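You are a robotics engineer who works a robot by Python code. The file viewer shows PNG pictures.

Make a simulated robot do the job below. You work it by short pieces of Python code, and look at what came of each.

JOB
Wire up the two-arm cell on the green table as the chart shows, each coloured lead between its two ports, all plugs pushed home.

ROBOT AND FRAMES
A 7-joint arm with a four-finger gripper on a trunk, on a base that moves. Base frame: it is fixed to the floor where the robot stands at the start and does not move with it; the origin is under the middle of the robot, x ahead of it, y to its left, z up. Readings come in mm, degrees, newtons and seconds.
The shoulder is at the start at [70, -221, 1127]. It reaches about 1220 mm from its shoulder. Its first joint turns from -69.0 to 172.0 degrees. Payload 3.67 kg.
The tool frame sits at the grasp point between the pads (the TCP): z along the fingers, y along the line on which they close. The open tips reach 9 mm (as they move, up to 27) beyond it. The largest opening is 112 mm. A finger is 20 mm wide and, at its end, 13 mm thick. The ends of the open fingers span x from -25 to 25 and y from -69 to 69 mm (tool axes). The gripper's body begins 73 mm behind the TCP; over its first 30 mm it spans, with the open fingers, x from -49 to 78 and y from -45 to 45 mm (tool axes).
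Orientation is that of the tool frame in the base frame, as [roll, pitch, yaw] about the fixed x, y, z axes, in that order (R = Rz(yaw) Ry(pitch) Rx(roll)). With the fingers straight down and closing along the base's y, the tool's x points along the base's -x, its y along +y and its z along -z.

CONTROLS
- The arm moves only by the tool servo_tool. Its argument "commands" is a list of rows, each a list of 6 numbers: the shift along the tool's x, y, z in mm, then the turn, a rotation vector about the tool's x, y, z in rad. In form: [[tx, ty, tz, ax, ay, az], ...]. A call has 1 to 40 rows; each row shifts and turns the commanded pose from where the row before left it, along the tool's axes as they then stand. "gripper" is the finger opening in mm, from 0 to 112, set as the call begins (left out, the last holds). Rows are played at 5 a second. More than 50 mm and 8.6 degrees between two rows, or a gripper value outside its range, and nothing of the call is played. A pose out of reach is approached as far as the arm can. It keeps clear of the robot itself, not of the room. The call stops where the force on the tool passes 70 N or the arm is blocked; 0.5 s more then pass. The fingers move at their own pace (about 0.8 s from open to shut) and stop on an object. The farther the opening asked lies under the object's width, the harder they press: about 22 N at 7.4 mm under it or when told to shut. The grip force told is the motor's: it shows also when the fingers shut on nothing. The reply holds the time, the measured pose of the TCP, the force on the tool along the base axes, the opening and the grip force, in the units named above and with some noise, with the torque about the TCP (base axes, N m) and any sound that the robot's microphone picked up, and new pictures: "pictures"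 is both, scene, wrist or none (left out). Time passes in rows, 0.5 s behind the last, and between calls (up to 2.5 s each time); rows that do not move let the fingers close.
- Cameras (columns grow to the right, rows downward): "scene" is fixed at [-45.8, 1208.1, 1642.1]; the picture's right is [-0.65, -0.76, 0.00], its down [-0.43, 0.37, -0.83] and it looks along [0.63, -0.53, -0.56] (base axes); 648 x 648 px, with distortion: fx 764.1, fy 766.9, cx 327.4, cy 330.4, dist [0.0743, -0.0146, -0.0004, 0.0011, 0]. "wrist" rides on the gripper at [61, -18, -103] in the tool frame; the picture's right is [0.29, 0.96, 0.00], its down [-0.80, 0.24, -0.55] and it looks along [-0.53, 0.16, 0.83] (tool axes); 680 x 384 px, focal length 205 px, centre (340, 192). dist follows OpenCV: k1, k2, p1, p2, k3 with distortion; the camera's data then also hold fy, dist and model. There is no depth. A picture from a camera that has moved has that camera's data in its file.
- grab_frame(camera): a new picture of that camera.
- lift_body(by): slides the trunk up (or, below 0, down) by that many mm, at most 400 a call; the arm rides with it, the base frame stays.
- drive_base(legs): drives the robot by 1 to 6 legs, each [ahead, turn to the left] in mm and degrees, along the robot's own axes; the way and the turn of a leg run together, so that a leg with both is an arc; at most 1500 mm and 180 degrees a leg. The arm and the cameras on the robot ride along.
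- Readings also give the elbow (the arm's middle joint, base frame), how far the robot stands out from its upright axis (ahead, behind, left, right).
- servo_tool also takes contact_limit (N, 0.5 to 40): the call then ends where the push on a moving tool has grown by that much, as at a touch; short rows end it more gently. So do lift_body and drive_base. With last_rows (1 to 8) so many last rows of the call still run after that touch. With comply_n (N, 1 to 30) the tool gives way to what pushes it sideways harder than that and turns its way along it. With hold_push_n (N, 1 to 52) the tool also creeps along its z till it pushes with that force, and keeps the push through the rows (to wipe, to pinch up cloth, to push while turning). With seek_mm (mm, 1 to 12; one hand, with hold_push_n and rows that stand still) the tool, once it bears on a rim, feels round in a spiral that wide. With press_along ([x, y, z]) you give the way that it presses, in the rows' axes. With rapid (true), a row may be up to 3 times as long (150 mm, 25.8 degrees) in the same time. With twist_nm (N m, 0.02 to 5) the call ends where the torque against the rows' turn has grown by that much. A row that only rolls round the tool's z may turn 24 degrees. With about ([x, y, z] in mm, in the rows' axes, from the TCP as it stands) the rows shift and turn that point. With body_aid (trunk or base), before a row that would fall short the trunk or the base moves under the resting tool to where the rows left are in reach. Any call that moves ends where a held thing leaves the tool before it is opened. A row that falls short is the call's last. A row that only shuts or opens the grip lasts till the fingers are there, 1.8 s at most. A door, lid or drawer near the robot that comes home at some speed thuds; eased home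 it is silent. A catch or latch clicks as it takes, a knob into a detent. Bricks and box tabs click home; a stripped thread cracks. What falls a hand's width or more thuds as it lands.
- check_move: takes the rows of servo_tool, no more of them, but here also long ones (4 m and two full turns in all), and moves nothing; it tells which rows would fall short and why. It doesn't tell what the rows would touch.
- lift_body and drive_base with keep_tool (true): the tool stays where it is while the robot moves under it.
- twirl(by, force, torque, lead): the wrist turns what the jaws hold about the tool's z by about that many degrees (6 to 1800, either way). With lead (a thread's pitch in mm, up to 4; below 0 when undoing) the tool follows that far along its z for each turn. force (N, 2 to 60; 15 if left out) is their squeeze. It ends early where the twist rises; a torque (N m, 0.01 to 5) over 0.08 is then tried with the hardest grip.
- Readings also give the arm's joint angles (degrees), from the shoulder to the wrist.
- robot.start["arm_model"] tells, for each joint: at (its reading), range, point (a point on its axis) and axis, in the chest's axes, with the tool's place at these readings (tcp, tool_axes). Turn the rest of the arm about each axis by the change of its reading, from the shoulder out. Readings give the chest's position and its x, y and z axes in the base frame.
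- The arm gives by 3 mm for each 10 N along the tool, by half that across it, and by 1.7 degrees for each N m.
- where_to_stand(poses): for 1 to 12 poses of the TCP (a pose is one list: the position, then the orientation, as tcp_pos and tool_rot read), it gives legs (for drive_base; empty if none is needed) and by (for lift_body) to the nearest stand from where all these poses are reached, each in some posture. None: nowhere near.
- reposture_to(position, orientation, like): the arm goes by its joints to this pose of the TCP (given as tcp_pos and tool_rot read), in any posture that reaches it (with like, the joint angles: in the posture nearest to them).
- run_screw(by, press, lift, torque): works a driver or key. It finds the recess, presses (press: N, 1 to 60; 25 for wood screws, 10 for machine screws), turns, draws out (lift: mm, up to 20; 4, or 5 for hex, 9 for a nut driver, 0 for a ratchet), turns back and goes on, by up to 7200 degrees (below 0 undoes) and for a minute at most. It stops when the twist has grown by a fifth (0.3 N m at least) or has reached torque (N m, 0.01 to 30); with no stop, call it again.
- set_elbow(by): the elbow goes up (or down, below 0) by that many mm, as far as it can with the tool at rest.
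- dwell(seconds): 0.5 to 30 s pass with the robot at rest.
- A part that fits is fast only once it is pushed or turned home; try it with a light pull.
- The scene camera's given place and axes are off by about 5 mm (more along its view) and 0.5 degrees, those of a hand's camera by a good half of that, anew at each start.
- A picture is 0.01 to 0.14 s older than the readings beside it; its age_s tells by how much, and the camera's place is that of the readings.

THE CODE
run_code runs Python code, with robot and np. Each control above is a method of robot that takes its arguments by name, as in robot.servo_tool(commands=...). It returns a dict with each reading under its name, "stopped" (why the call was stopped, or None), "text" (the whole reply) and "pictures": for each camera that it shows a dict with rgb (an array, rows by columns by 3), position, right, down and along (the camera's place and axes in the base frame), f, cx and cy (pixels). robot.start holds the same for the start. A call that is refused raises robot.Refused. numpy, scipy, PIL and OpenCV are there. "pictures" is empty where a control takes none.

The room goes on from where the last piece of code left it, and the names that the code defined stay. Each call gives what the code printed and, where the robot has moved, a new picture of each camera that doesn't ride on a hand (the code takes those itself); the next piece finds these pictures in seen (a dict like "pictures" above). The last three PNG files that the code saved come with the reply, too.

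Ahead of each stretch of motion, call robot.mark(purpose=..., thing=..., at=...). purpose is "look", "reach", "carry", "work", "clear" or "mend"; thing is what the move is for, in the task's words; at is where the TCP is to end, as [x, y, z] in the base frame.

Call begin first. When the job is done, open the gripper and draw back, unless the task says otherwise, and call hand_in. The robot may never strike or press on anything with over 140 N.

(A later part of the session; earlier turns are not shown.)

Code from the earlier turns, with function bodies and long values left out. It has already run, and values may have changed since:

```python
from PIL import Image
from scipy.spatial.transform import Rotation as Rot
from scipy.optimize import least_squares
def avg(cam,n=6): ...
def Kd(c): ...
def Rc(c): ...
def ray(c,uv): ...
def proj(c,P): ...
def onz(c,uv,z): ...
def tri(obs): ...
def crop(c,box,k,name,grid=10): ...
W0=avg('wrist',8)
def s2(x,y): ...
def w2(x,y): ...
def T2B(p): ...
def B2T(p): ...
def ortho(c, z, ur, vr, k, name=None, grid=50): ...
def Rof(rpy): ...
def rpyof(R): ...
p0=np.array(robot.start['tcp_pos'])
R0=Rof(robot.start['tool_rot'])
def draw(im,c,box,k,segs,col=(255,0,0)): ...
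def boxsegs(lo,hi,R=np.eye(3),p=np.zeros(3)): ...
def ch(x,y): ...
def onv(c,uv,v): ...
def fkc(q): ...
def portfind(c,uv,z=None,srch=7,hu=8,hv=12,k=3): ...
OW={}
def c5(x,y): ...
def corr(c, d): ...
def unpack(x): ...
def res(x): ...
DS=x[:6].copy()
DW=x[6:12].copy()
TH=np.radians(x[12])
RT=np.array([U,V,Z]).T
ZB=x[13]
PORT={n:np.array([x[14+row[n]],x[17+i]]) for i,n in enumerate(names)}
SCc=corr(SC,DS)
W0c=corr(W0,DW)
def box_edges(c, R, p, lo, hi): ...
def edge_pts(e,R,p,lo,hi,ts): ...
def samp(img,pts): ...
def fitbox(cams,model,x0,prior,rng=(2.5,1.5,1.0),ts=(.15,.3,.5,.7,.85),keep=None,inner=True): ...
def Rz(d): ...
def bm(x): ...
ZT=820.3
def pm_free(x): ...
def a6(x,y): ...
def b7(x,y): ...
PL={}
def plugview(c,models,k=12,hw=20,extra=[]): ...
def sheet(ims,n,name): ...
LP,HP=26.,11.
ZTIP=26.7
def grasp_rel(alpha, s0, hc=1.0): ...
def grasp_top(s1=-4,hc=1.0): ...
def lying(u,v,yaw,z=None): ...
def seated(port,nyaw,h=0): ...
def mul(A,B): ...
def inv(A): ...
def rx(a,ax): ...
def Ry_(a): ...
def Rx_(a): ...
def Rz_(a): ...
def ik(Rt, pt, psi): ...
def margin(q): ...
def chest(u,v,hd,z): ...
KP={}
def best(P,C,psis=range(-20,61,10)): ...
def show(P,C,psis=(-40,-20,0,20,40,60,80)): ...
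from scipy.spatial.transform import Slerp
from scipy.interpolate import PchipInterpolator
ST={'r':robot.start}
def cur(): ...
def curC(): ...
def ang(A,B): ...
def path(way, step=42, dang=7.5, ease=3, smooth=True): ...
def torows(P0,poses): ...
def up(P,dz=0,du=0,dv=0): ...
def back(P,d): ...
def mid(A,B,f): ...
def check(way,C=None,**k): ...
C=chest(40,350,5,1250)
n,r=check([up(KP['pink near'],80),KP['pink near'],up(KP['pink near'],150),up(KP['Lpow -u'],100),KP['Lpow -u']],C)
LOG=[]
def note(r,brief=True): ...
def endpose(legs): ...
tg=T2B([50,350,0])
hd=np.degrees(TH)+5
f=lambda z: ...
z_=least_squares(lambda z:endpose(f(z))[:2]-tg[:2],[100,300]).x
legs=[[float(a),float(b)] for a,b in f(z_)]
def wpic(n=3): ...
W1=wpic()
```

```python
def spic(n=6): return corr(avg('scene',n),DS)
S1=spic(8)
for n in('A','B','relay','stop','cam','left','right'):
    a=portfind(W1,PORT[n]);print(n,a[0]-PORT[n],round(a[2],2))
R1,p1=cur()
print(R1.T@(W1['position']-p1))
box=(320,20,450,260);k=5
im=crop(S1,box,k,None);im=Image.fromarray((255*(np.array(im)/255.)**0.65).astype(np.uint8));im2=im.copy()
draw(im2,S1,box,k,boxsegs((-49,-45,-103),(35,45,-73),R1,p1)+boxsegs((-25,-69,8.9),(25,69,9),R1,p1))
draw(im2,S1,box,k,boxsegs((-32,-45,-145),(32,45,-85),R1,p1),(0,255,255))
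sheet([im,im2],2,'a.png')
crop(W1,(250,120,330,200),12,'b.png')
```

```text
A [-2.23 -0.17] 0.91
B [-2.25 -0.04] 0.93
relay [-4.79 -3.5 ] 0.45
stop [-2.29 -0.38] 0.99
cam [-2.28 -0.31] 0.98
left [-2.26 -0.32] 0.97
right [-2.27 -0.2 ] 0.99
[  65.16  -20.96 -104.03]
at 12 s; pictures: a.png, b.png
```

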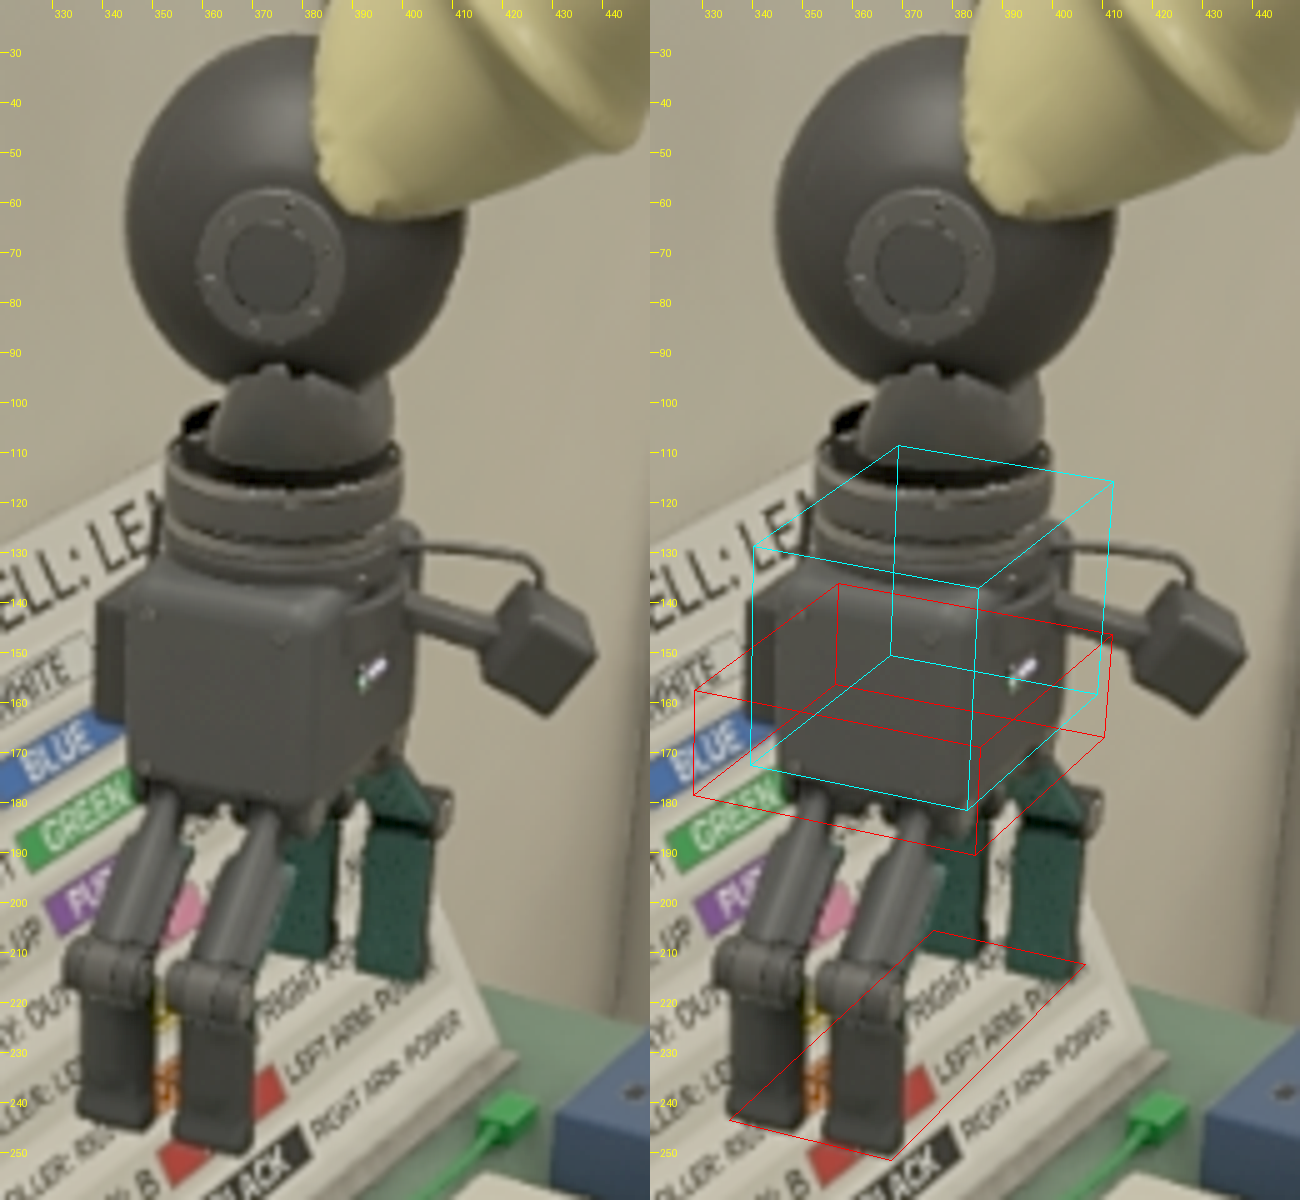

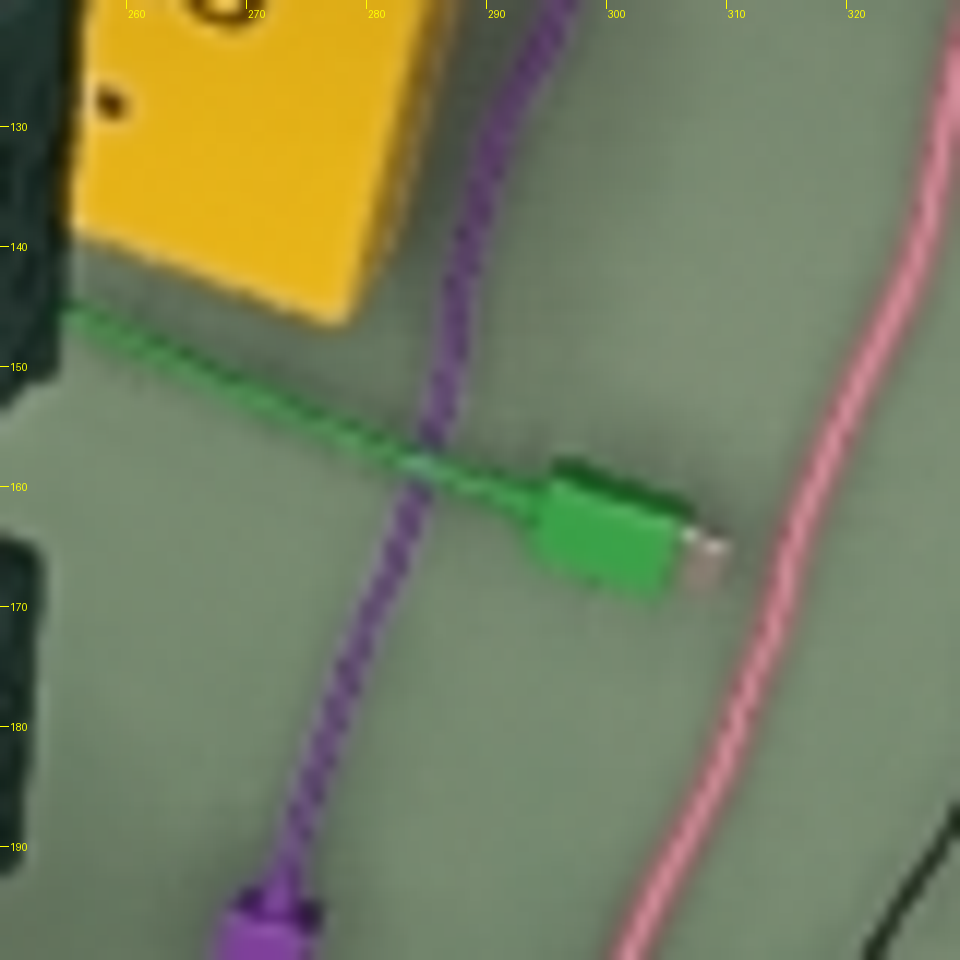

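```python
BOXES={'relay':(832.4,914.5,134.4,217.5),'scene':(573,655.5,128.5,211.5),'lcam':(573,655.5,17.5,100),'rcam':(573,655.5,-92,-9.5),'hub':(702.8,784.7,-47,168.5),'sup':(573,655.3,-301,-186),'Rarm':(702.8,784.7,-301,-186),'Larm':(832.5,914.5,-301,-186),'ctl':(832.4,914.7,-122,93)}
PLUGGED={}
def bpts(lo,hi,st=6):
    g=[np.linspace(a,b,max(2,int((b-a)/st)+1)) for a,b in zip(lo,hi)]
    P=np.array(np.meshgrid(*g,indexing='ij')).reshape(3,-1).T
    return P[((np.abs(P-lo)<1e-6)|(np.abs(P-hi)<1e-6)).any(1)]
def gmodel(w):
    G={};h=w/2
    G['finger']=np.vstack([bpts((x0,min(s_*h,s_*(h+13)),-12),(x0+20,max(s_*h,s_*(h+13)),ZTIP),2.5) for x0 in(-25,5) for s_ in(1,-1)])
    G['link']=np.vstack([bpts((-26,min(s_*h,s_*(h+21)),-75),(26,max(s_*h,s_*(h+21)),-9),4) for s_ in(1,-1)])
    G['body']=np.vstack([bpts((-30,-43,-140),(36,43,-75)),bpts((-49,-28,-130),(-30,28,-83))])
    G['cam']=bpts((50,-38,-130),(82,-3,-95))
    a=np.random.RandomState(0).randn(500,3);a/=np.linalg.norm(a,axis=1)[:,None]
    G['wrist']=np.vstack([a*54+[0,0,-221],a*[38,38,20]+[0,0,-160]])
    return G
def sdbox(P,lo,hi):
    q=np.maximum(np.array(lo)-P,P-np.array(hi));return np.linalg.norm(np.maximum(q,0),axis=1)+np.minimum(q.max(1),0)
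def clear(poses,w,thr=12):
    G=gmodel(w);out={}
    for R,p in poses:
        for g,Q in G.items():
            P=(Q@R.T+p)@RT;D={}
            D['table']=sdbox(P,(530,-348,700),(1176,1500,ZT))
            for n,b in BOXES.items(): D[n]=sdbox(P,(b[0],b[2],ZT),(b[1],b[3],ZB))
            for n in PLUGGED: D['plug '+n]=sdbox(P,(PORT[n][0]-6,PORT[n][1]-9,ZB),(PORT[n][0]+6,PORT[n][1]+9,ZB+40))
            D['lip']=sdbox(P,(979,-285,ZT),(1162,138,ZT+9))
            c60,s60=np.cos(np.radians(59.7)),np.sin(np.radians(59.7));d_=P-[986,0,835]
            D['chart']=sdbox(np.c_[d_[:,0]*c60+d_[:,2]*s60,P[:,1],d_[:,0]*s60-d_[:,2]*c60],(-10,-285,0),(302,140,12))
            D['wall']=1185-P[:,0]
            for n,d in D.items():
                if d.min()<min(thr,out.get((g,n),99)): out[g,n]=round(float(d.min()),1)
    return out
def go(way,grip=None,step=42,dang=7.5,ease=3,chk=True,tail=0,smooth=True,**k):
    ps=path([cur()]+list(way),step,dang,ease,smooth);rows=torows(cur(),ps)+[[0.]*6]*tail
    assert len(rows)<=40,len(rows)
    if chk:
        t=robot.check_move(commands=rows)['text']
        if not t.startswith('every row'): print('NOT MOVED',len(rows),t);return None
    if grip is not None: k['gripper']=grip
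    r=note(robot.servo_tool(commands=rows,**k))
    E=mul(inv(way[-1]),cur());print('   rows',len(rows),'err',B2T(cur()[1]-way[-1][1]),np.degrees(Rot.from_matrix(E[0]).as_rotvec()))
    return r
def mark(purpose,thing,P): robot.mark(purpose=purpose,thing=thing,at=[round(float(t),1) for t in P[1]])
G=grasp_rel(60,-17);P=mul(lying(949,283,94),G)
print(clear([P],26));print('B',clear([mul(seated('B',0),G)],17))
pre=up(P,40)
way=[up(mid(cur(),pre,.6),30,-20),pre]
print(clear(path([cur()]+way),40,30))
mark('reach','green lead',P)
go(way,grip=27)
W2=wpic();LOG.append(W2);crop(W2,(0,0,680,384),2,'w.png',0)
```

```text
{('finger', 'table'): 1.0, ('link', 'relay'): 5.0, ('body', 'relay'): 10.0}
B {('finger', 'hub'): 2.0}
{('finger', 'relay'): 26.7, ('link', 'relay'): 25.0}
t 16.3 tcpT [952.87 254.34 897.9 ] F [ 1.04  0.   -1.3 ] M [0.03 0.01 0.  ] open 27.2 gf 0.0 q [105  24  19  70  39 -60  50] stop None ["joints allow a turn about the tool's z of: [130.0, -260.0]"]
   rows 17 err [ 1.94 -1.1   1.6 ] [-0.09  0.2   0.23]
at 16 s; pictures: scene, w.png
```

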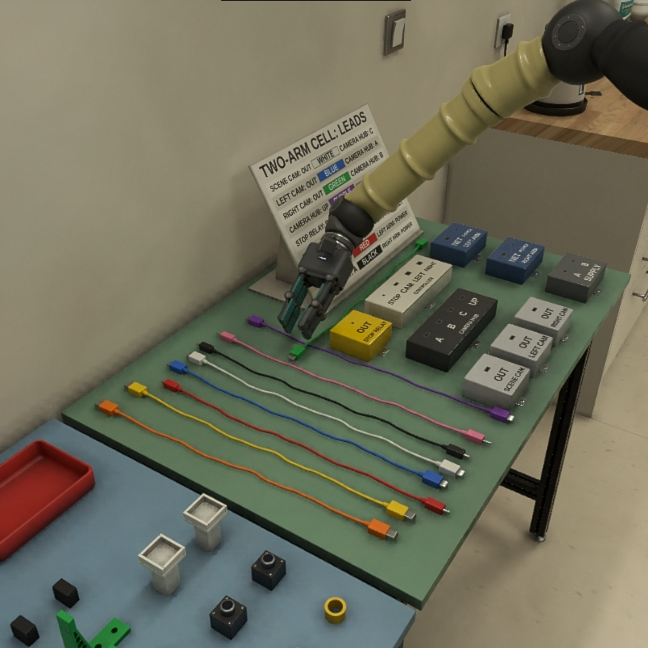

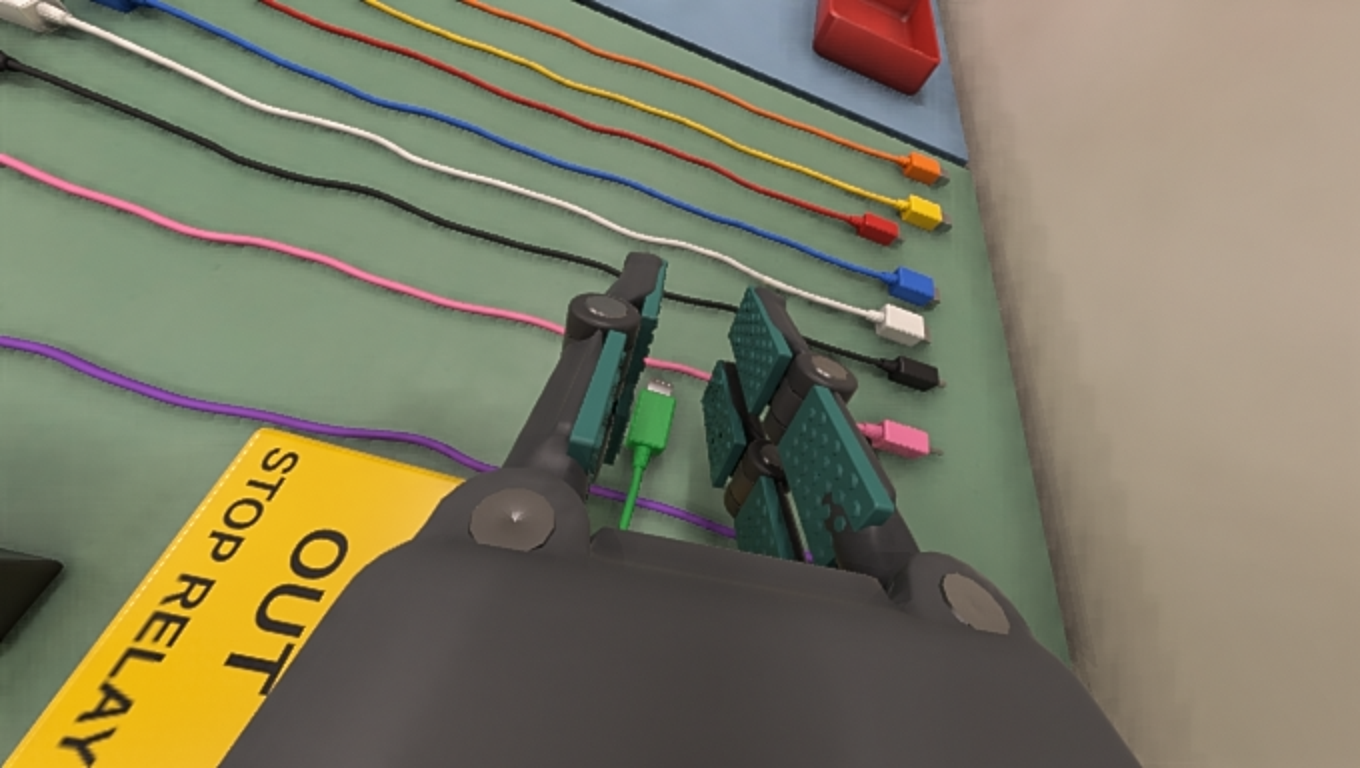

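```python
R2,p2=cur();print(R2.T@(W2['position']-p2),Rc(W2)@R2)
WID=lambda n:12. if n.split('_')[0] in('pink','red','black') else 17.
def pm(W,zfree=True):
    def m(x):
        R=RT@Rz(x[2]);return R,T2B([x[0],x[1],x[3]+HP/2]),np.array([-LP,-W/2,-HP/2]),np.array([0,W/2,HP/2])
    return m
ims=[]
for n in['green_l','pink_f','black_f','white_f','blue_f','red_f','yellow_f','orange_f']:
    x0_=np.r_[PL[n][:3],ZT]
    if n=='black_f': x0_[1]=348
    a,k,e=fitbox([SCc],pm(WID(n)),x0_,(3,3,4,.01),rng=(1.5,1,1))
    b,k2,e2=fitbox([W2],pm(WID(n)),a,(4,4,4,.01),rng=(3,2,1,1))
    c_,k3,e3=fitbox([W2,SCc],pm(WID(n)),(a+b)/2,(4,4,4,4),rng=(2,1,1))
    print(n,a,b,c_,round(e,2),round(e2,2),round(e3,2))
    ims.append(plugview(W2,pm(WID(n))(b),7,26))
sheet(ims,4,'a.png')
box=(270,110,450,290);im=crop(W2,box,6,None,20);segs=[]
for sy in(1,-1):
    for x0_,x1 in((5.2,24.8),(-24.8,-5.2)):
        segs+=boxsegs((x0_,sy*13.6,-10),(x1,sy*13.6,ZTIP),R2,p2)
draw(im,W2,box,6,segs);im.save('b.png')
```

```text
[  64.92  -20.62 -102.08] [[ 0.29  0.96  0.  ]
 [-0.8   0.24 -0.56]
 [-0.53  0.16  0.83]]
green_l [950.32 281.59  90.49 820.3 ] [949.59 281.71  92.79 820.3 ] [949.72 281.65  92.38 820.47] 0.17 0.2 0.18
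pink_f [1098.01  300.49    1.52  820.3 ] [1100.09  301.33    0.94  820.3 ] [1099.68  300.93    0.21  820.67] 0.21 0.22 0.21
black_f [1109.08  346.14   -1.81  820.3 ] [1111.53  348.19    2.16  820.3 ] [1110.81  347.65    2.4   821.01] 0.1 0.11 0.14
white_f [1101.62  379.02   -4.11  820.3 ] [1103.7   381.89    1.61  820.3 ] [1102.5   380.21   -0.92  821.22] 0.11 0.23 0.28
blue_f [1112.52  418.32   -0.03  820.3 ] [1114.43  419.15   -1.5   820.3 ] [1113.55  418.6    -0.31  820.89] 0.1 0.19 0.21
red_f [1087.16  462.82    0.18  820.3 ] [1088.76  463.85   -0.35  820.3 ] [1087.41  463.01   -0.36  820.71] 0.1 0.17 0.21
yellow_f [1127.05  500.93   -2.25  820.3 ] [1129.    502.74   -5.85  820.3 ] [1126.74  501.35   -2.15  820.89] 0.13 0.23 0.21
orange_f [1131.6   560.96   -1.51  820.3 ] [1133.07  563.63    5.05  820.3 ] [1132.38  562.21    3.01  820.64] 0.21 0.19 0.28
at 16 s; pictures: a.png, b.png
```

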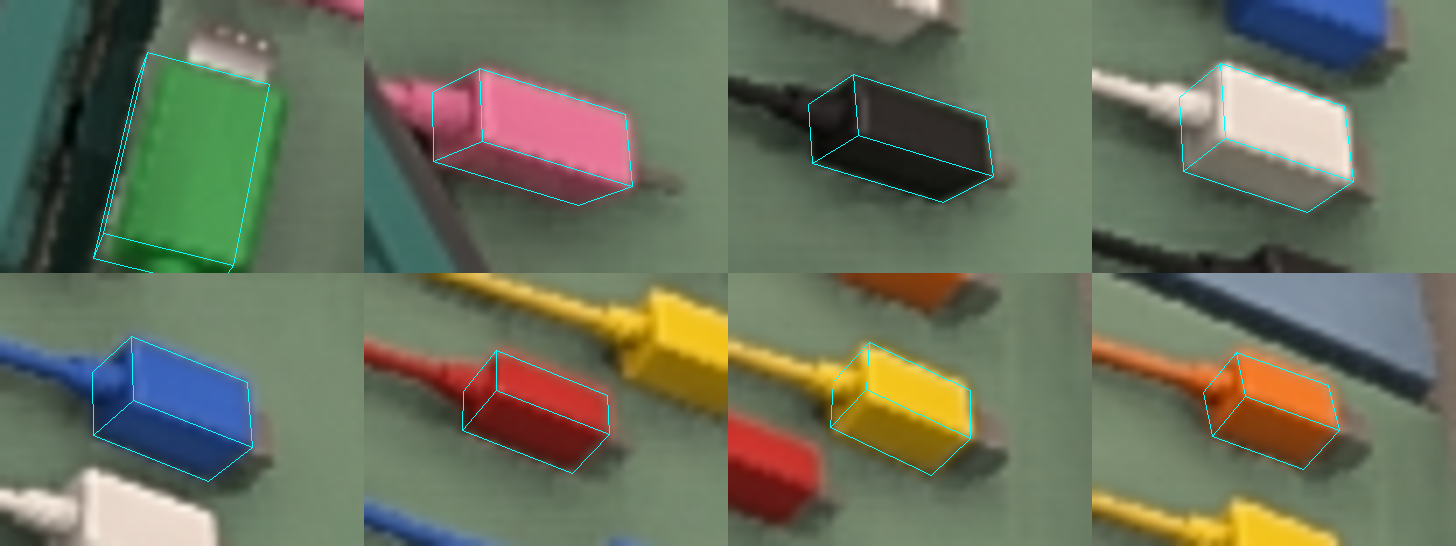

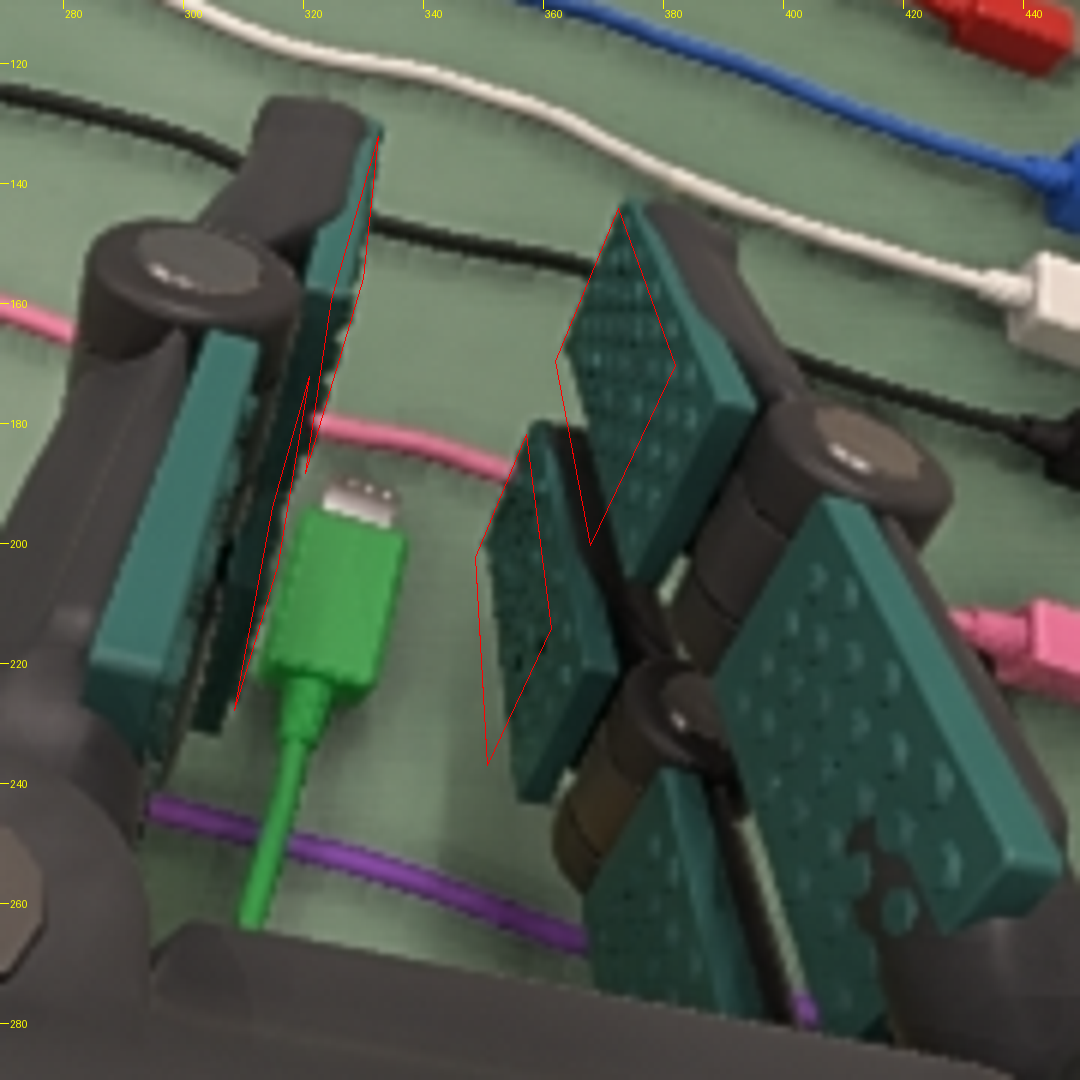

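```python
HE=mul(inv((R0,p0)),(Rc(W0c).T,W0c['position']))
def toolof(c): return mul((Rc(c).T,c['position']),inv(HE))
for c in(W1,W2):
    T=toolof(c);print(B2T(T[1]),B2T(c['tool'][1]),np.degrees(Rot.from_matrix(T[0].T@c['tool'][0]).as_rotvec()))
print('commanded',B2T(pre[1]))
def px(box,k,x_,y_): return np.array([box[0]+x_/k-.5,box[1]+y_/k-.5])
cs=[B2T(onz(W2,px(box,6,*t),ZT+HP)) for t in[(305,508),(408,537),(372,688),(262,657)]];print(np.array(cs))
ce=np.mean(cs,0)
b,k2,e2=fitbox([W2],pm(17),(ce[0],ce[1]+13,91,ZT),(2,2,3,.01),rng=(1,1));print(b,k2,e2)
im=crop(W2,box,6,None,20);segs=[];T=toolof(W2)
for sy in(1,-1):
    for x0_,x1 in((5.2,24.8),(-24.8,-5.2)):
        segs+=boxsegs((x0_,sy*13.6,-10),(x1,sy*13.6,ZTIP),*T)
draw(im,W2,box,6,segs);draw(im,W2,box,6,boxsegs(*pm(17)(b)[2:],*pm(17)(b)[:2]),(0,255,255));im.save('b.png')
```

```text
[ 789.96  298.46 1138.58] [ 790.86  298.22 1139.  ] [ 0.08 -0.05 -0.07]
[953.25 256.85 897.27] [952.87 254.34 897.9 ] [-0.1  -0.05  0.1 ]
commanded [950.93 255.44 896.3 ]
[[943.85 281.   831.3 ]
 [960.75 281.51 831.3 ]
 [960.91 255.89 831.3 ]
 [943.96 255.7  831.3 ]]
[952.15 281.86  90.88 820.3 ] 44 0.22361297552233494
at 16 s; pictures: b.png
```

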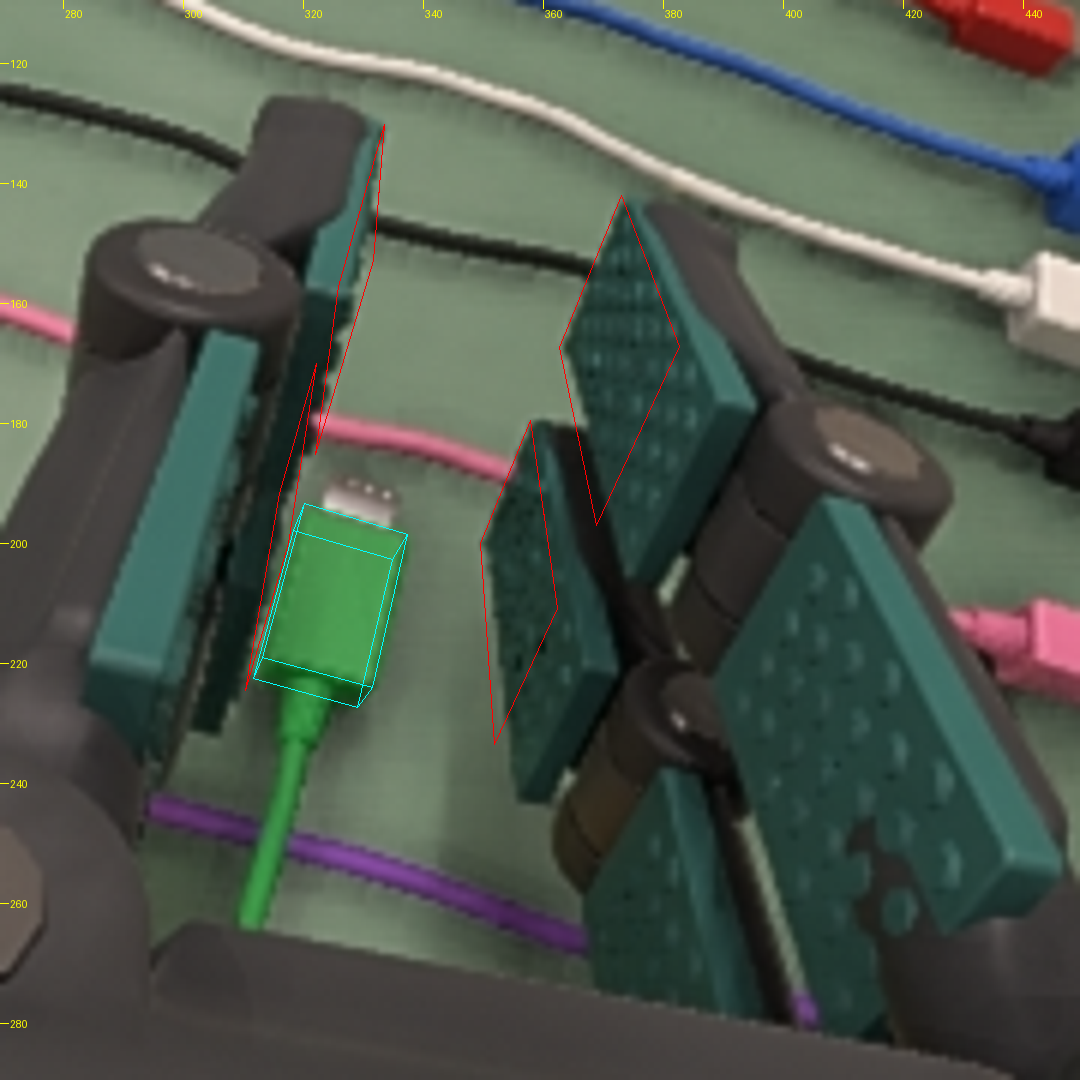

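```python
def wpic(n=3):
    c=corr(avg('wrist',n),DW);c['tool']=toolof(c);c['read']=(Rof(ST['r']['tool_rot']),np.array(ST['r']['tcp_pos']));c['r']={k:v for k,v in ST['r'].items() if k!='pictures'};return c
def cur(): return ST['W']['tool']
def note(r,n=3):
    ST['r']=r;ST['W']=wpic(n);LOG.append(ST['W']);P=cur()
    ex=[l for l in r['text'].split('\n') if not l.startswith(('clock','tcp_pos','tool_rot','force:','moment','opening','gripper_force','joint angles','elbow','trunk travel','robot x','stands out','chest','joints allow'))]
    print('t',r['clock'],'tcpT',B2T(P[1]),'read-cam',B2T(r['tcp_pos']-P[1]),'F',B2T(r['force']),'M',B2T(r['moment']),'open',r['opening'],'gf',r['gripper_force'],'q',np.round(r['joint angles']).astype(int),'stop',r['stopped'],ex)
    return r
ST['W']=wpic();print(B2T(cur()[1]))
def wshow(name='w.png'): crop(ST['W'],(0,0,680,384),2,name,0)
ZBOX=(280,110,420,260)
def zshow(name='z.png',plug=None,W=17,box=None,k=7,extra=[]):
    box=box or ZBOX
    c=ST['W'];im=crop(c,box,k,None,20);im2=im.copy()
    if plug is not None: draw(im2,c,box,k,boxsegs((-LP,-W/2,-HP/2),(0,W/2,HP/2),*plug),(0,255,255))
    draw(im2,c,box,k,extra,(255,0,0))
    sheet([im,im2],2,name)
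G=grasp_rel(60,-17,0.7);Pl=lying(952.2,281.7,92);P=mul(Pl,G)
go([P],step=14,tail=2)
zshow(plug=lying(952.2,281.7,90.9),k=5)
```

```text
[953.25 256.85 897.27]
t 17.8 tcpT [952.13 252.44 854.16] read-cam [-0.66  0.02  2.24] F [-0.    1.04  1.9 ] M [ 0.04 -0.   -0.05] open 27.2 gf 0.0 q [102  24  20  68  40 -58  48] stop None ['mean force: [-0.21, 0.26, 1.76]']
   rows 7 err [-1.03 -1.65 -1.84] [-0.03  0.07 -0.09]
at 18 s; pictures: scene, z.png
```

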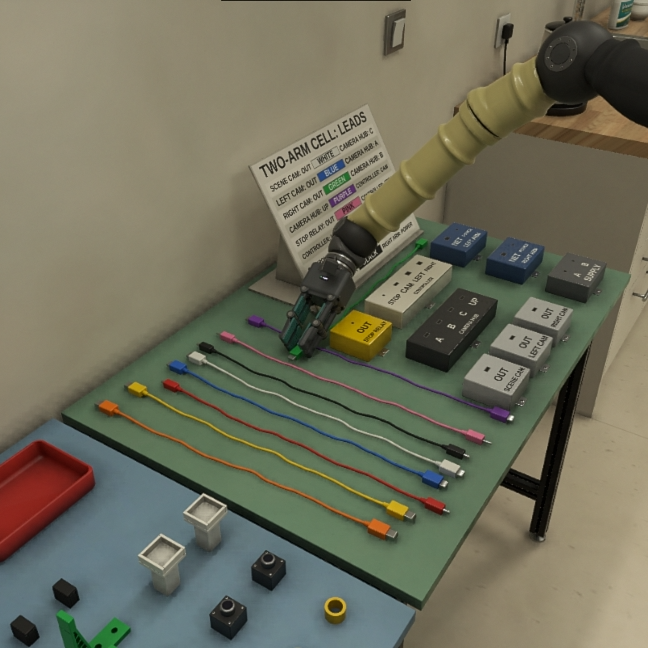

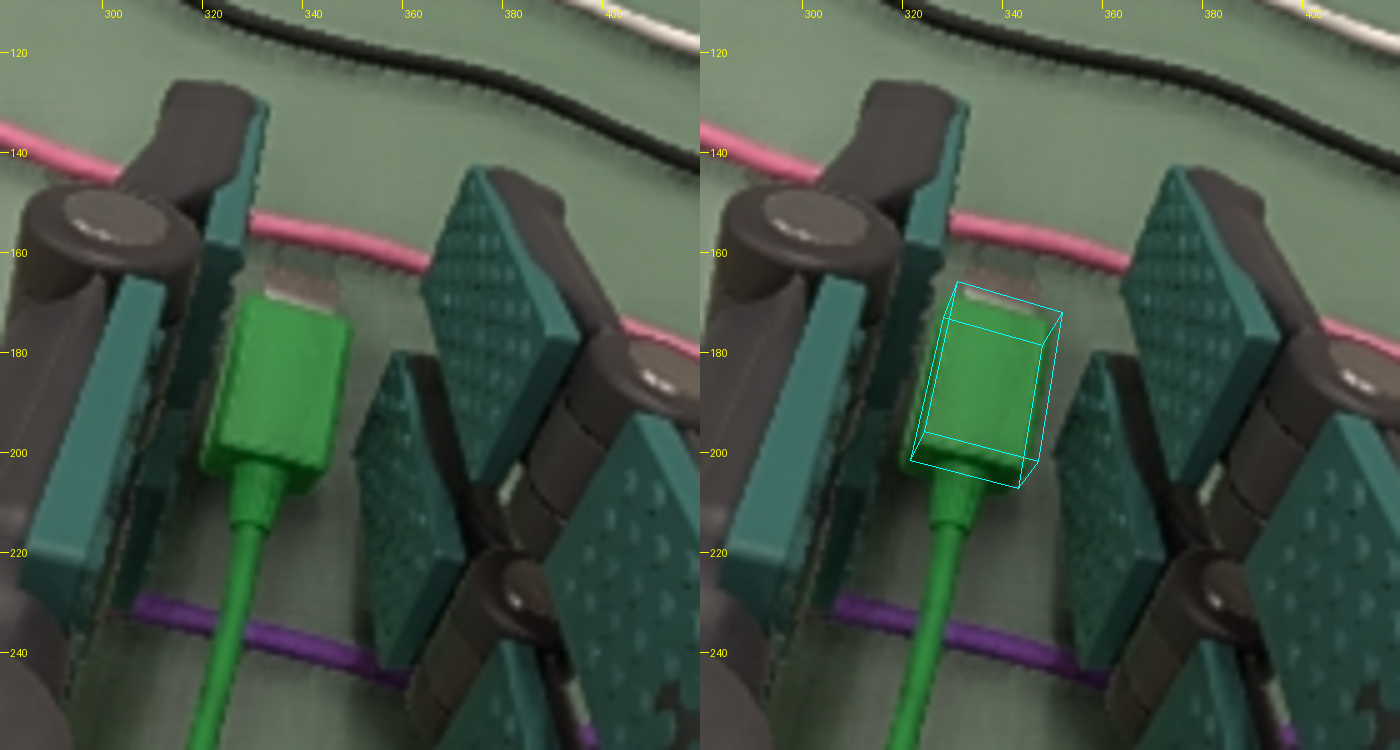

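```python
W3=ST['W']
b,k2,e2=fitbox([W3],pm(17),(950.4,280,91,ZT-1),(2,2,3,.01),rng=(1.5,1,1));print(b,k2,e2)
Pl=pm(17)(b)[:2];Gm=mul(inv(Pl),cur());print('low corner in plug frame',Gm[1]+Gm[0]@[-25,0,ZTIP])
CMD=P
r=note(robot.servo_tool(commands=[[0.]*6]*3,gripper=0))
zshow(plug=mul(cur(),inv(Gm)),k=6,box=(290,120,400,240))
```

```text
[950.53 280.19  91.03 819.3 ] 42 0.1892595251615454
low corner in plug frame [-17.11  -0.97  -5.62]
t 19.1 tcpT [954.47 252.7  854.77] read-cam [-2.62 -0.04  1.53] F [ 0.81 -0.45  2.1 ] M [ 0.01  0.03 -0.05] open 17.9 gf 22.0 q [102  24  20  68  40 -57  48] stop None ['mean force: [0.04, -0.45, 1.83]']
at 19 s; pictures: scene, z.png
```

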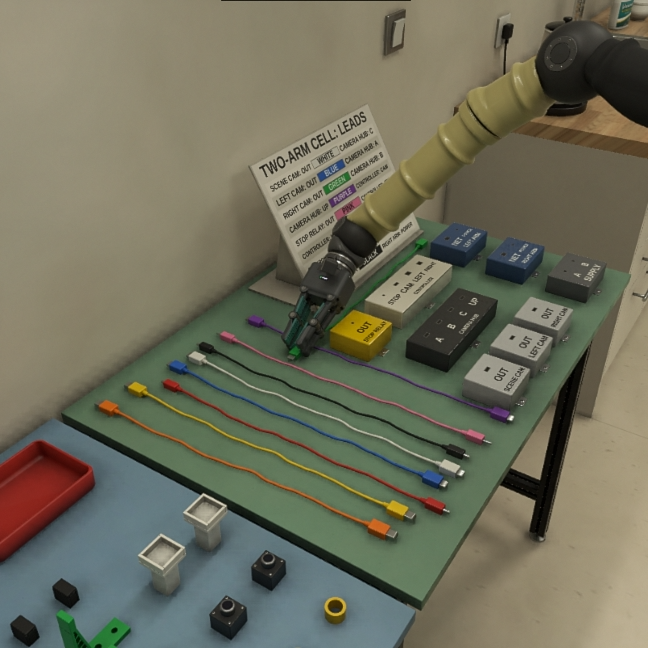

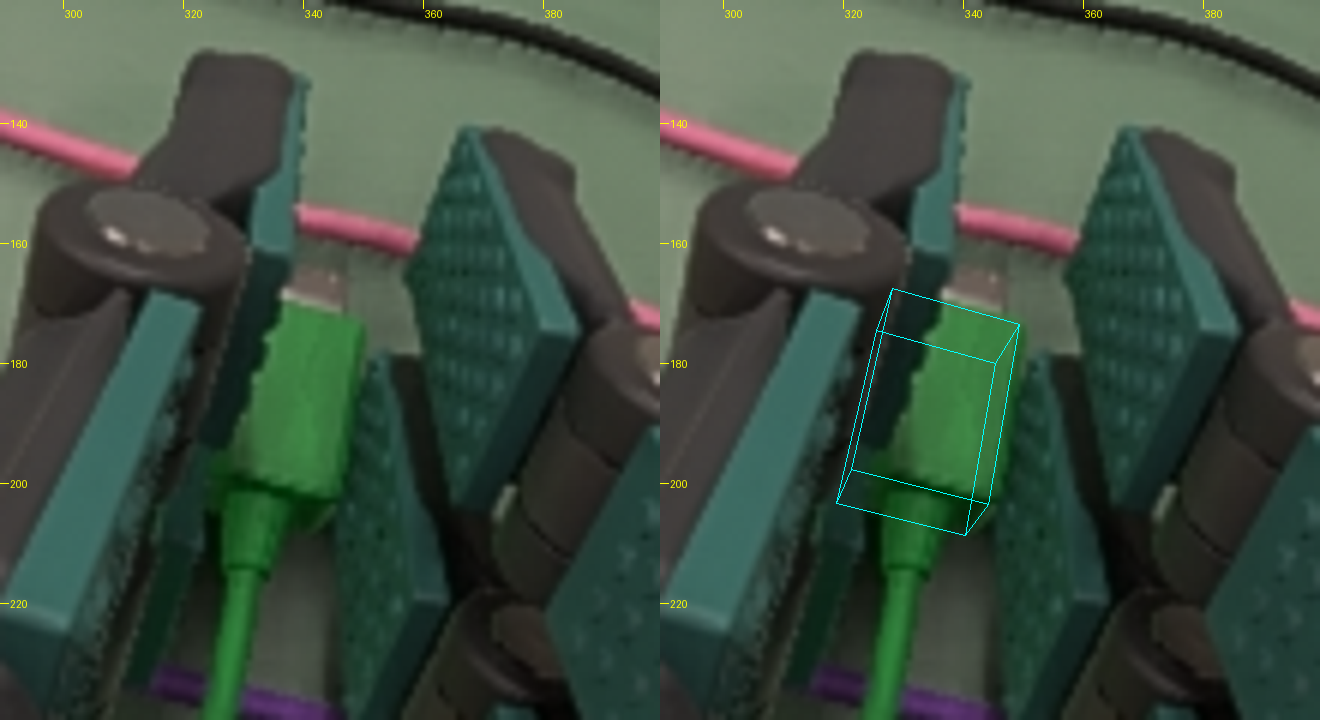

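```python
def setcam(c,T):
    c=dict(c);R,p=mul(T,HE);c['position']=p;c['right'],c['down'],c['along']=R.T;c['tool']=T;return c
def wpic(n=3):
    c=avg('wrist',n);T=(Rof(ST['r']['tool_rot']),np.array(ST['r']['tcp_pos'],float));raw={k:c[k] for k in('position','right','down','along')}
    c=setcam(c,T);c['raw']=raw;c['r']={k:v for k,v in ST['r'].items() if k!='pictures'};return c
def note(r,n=3):
    ST['r']=r;ST['W']=wpic(n);LOG.append(ST['W']);P=cur()
    ex=[l for l in r['text'].split('\n') if not l.startswith(('clock','tcp_pos','tool_rot','force:','moment','opening','gripper_force','joint angles','elbow','trunk travel','robot x','stands out','chest','joints allow'))]
    print('t',r['clock'],'tcpT',B2T(P[1]),'F',B2T(r['force']),'M',B2T(r['moment']),'open',r['opening'],'gf',r['gripper_force'],'q',np.round(r['joint angles']).astype(int),'stop',r['stopped'],ex)
    return r
ST['W']=wpic()
G=grasp_rel(60,-17,0)
P=mul(seated('B',0,22),G)
A=cur();m1=up(A,45,0,5);m2=mid(A,P,.5);m2=(m2[0],T2B([850,200,975]));m3=up(P,30,3,8)
way=[m1,m2,m3,P]
print(clear(path([A]+way),18,15))
mark('carry','green lead to CAMERA HUB B',mul(seated('B',0),G))
go(way,step=36,dang=7)
wshow();zshow(plug=mul(cur(),inv(G)),k=6,box=(290,120,400,240))
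```

```text
{('finger', 'table'): 14.7, ('link', 'relay'): 9.4}
t 23.9 tcpT [790.71  83.98 906.7 ] F [ 0.68 -0.52  0.8 ] M [-0.03  0.01  0.01] open 17.9 gf 21.9 q [114 -14 -32  86  33 -70 152] stop None []
   rows 22 err [-1.8  -0.02 -0.77] [-0.07 -0.2  -0.13]
at 24 s; pictures: scene, w.png, z.png
```

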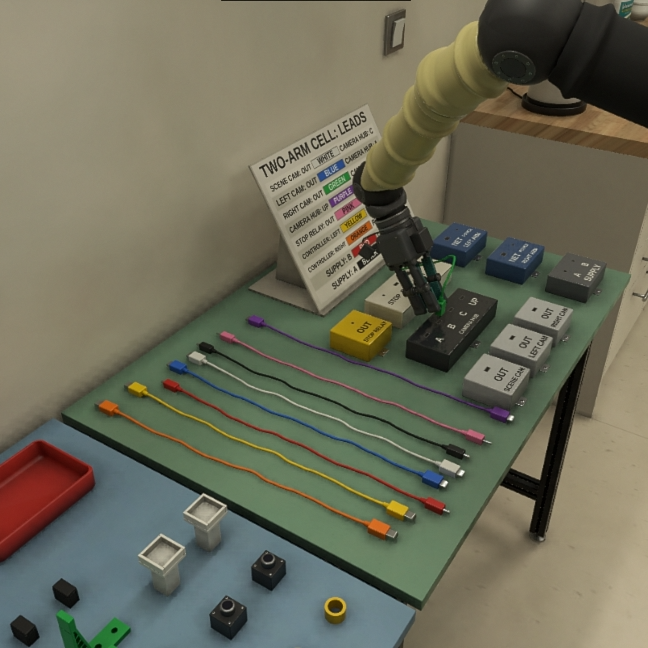

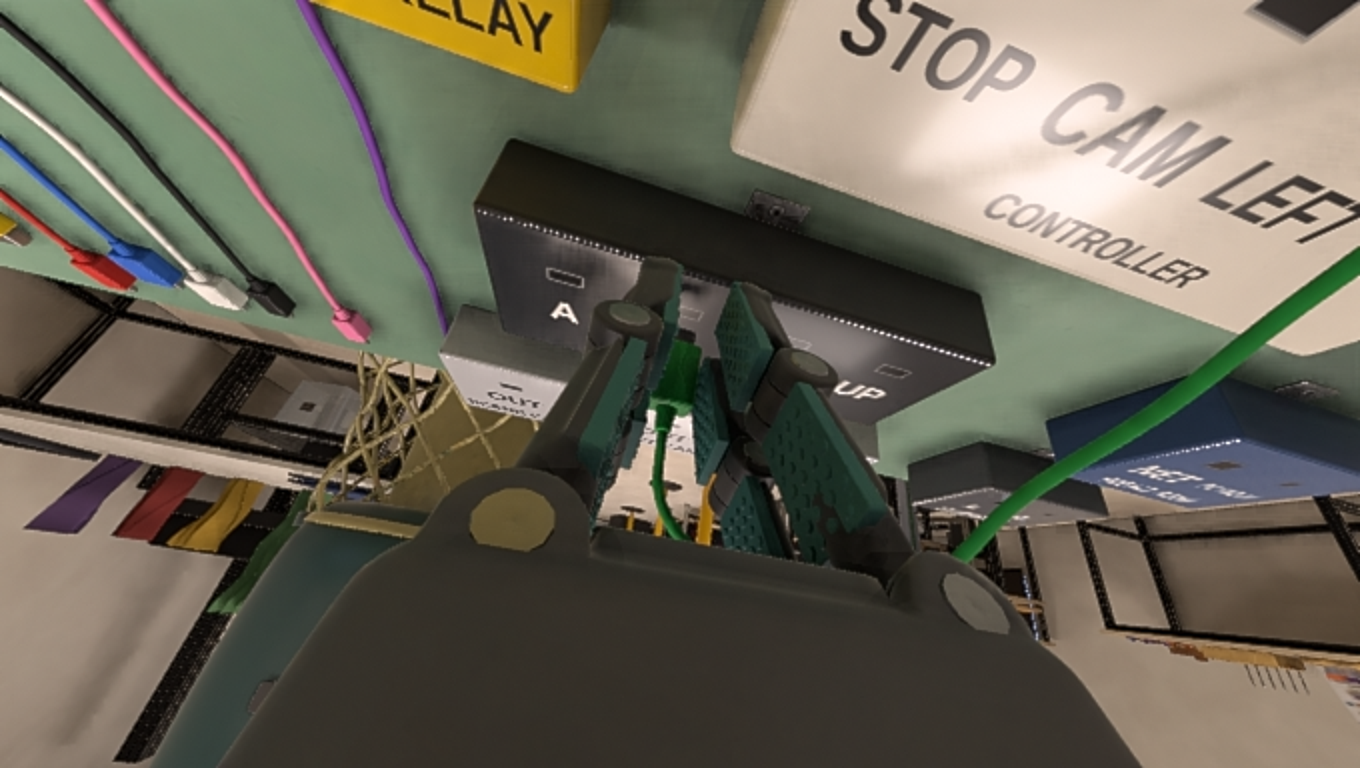

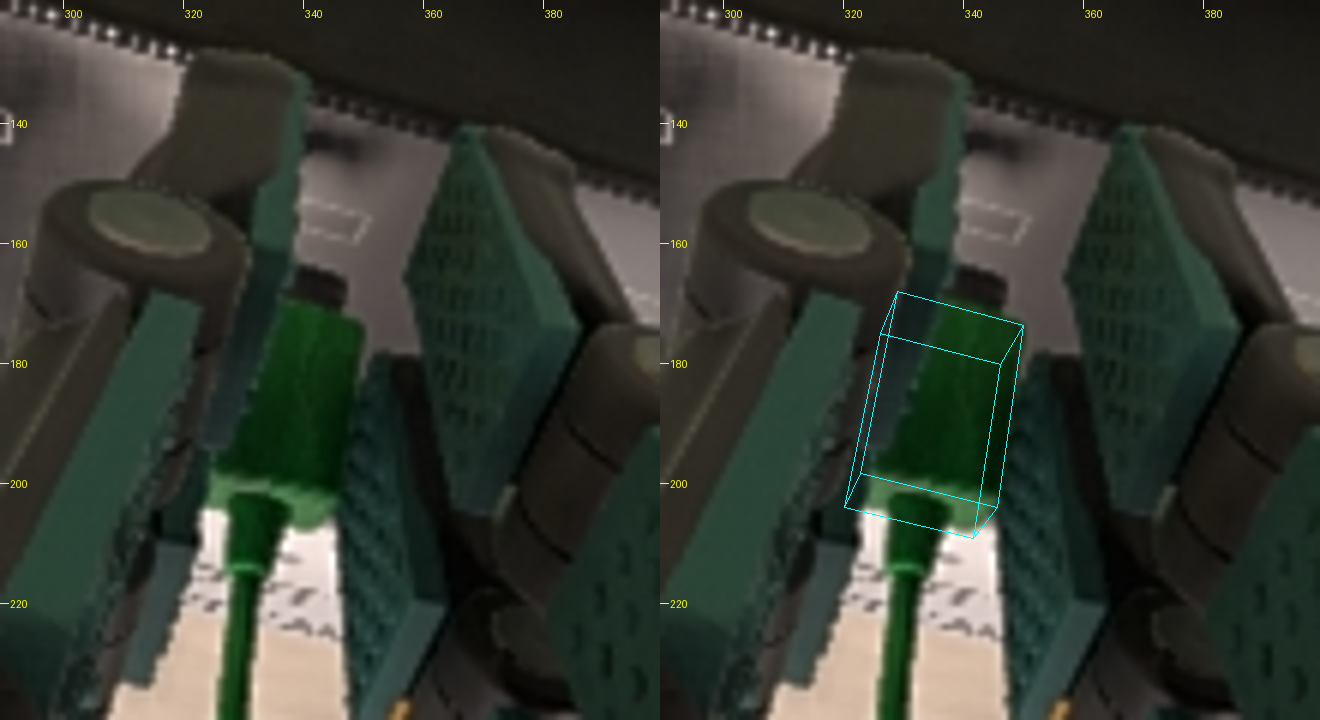

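```python
W0n=setcam(W0,(R0,p0))
def refix(c):
    r=c['r'] if 'r' in c else None
    return setcam(c,c['tool'] if r is None else (Rof(r['tool_rot']),np.array(r['tcp_pos'],float)))
W1n=setcam(W1,(R1,p1));W5=ST['W']
OBS=[]   # (picture, {port: pixel})
def observe(c,ns,qmin=.75,**k):
    o={}
    for n in ns:
        a=portfind(c,PORT[n],**k);print('  ',n,a[0]-PORT[n],round(a[2],2))
        if a[2]>qmin: o[n]=a[1]
    return o
OBS.append((W0n,dict(OW)));OBS.append((W1n,observe(W1n,['A','B','stop','cam','left','right'])))
o=observe(W5,['A','UP','Rnet','Rpow','scene'],hu=6,hv=10,srch=5)
ortho(W5,ZB,(690,920),(-80,200),5,'a.png',10)
```

```text
A [-0.79 -0.96] 0.92
   B [-0.75 -1.01] 0.93
   stop [-0.47 -1.28] 0.99
   cam [-0.36 -1.35] 0.99
   left [-0.26 -1.54] 0.97
   right [-0.18 -1.61] 0.98
   A [-4.88  0.05] 0.95
   UP [-4.96 -3.78] 0.56
   Rnet [-1.13 -1.59] 0.08
   Rpow [-2.11 -2.42] 0.06
   scene [-0.54  0.87] 0.2
at 24 s; pictures: a.png
```

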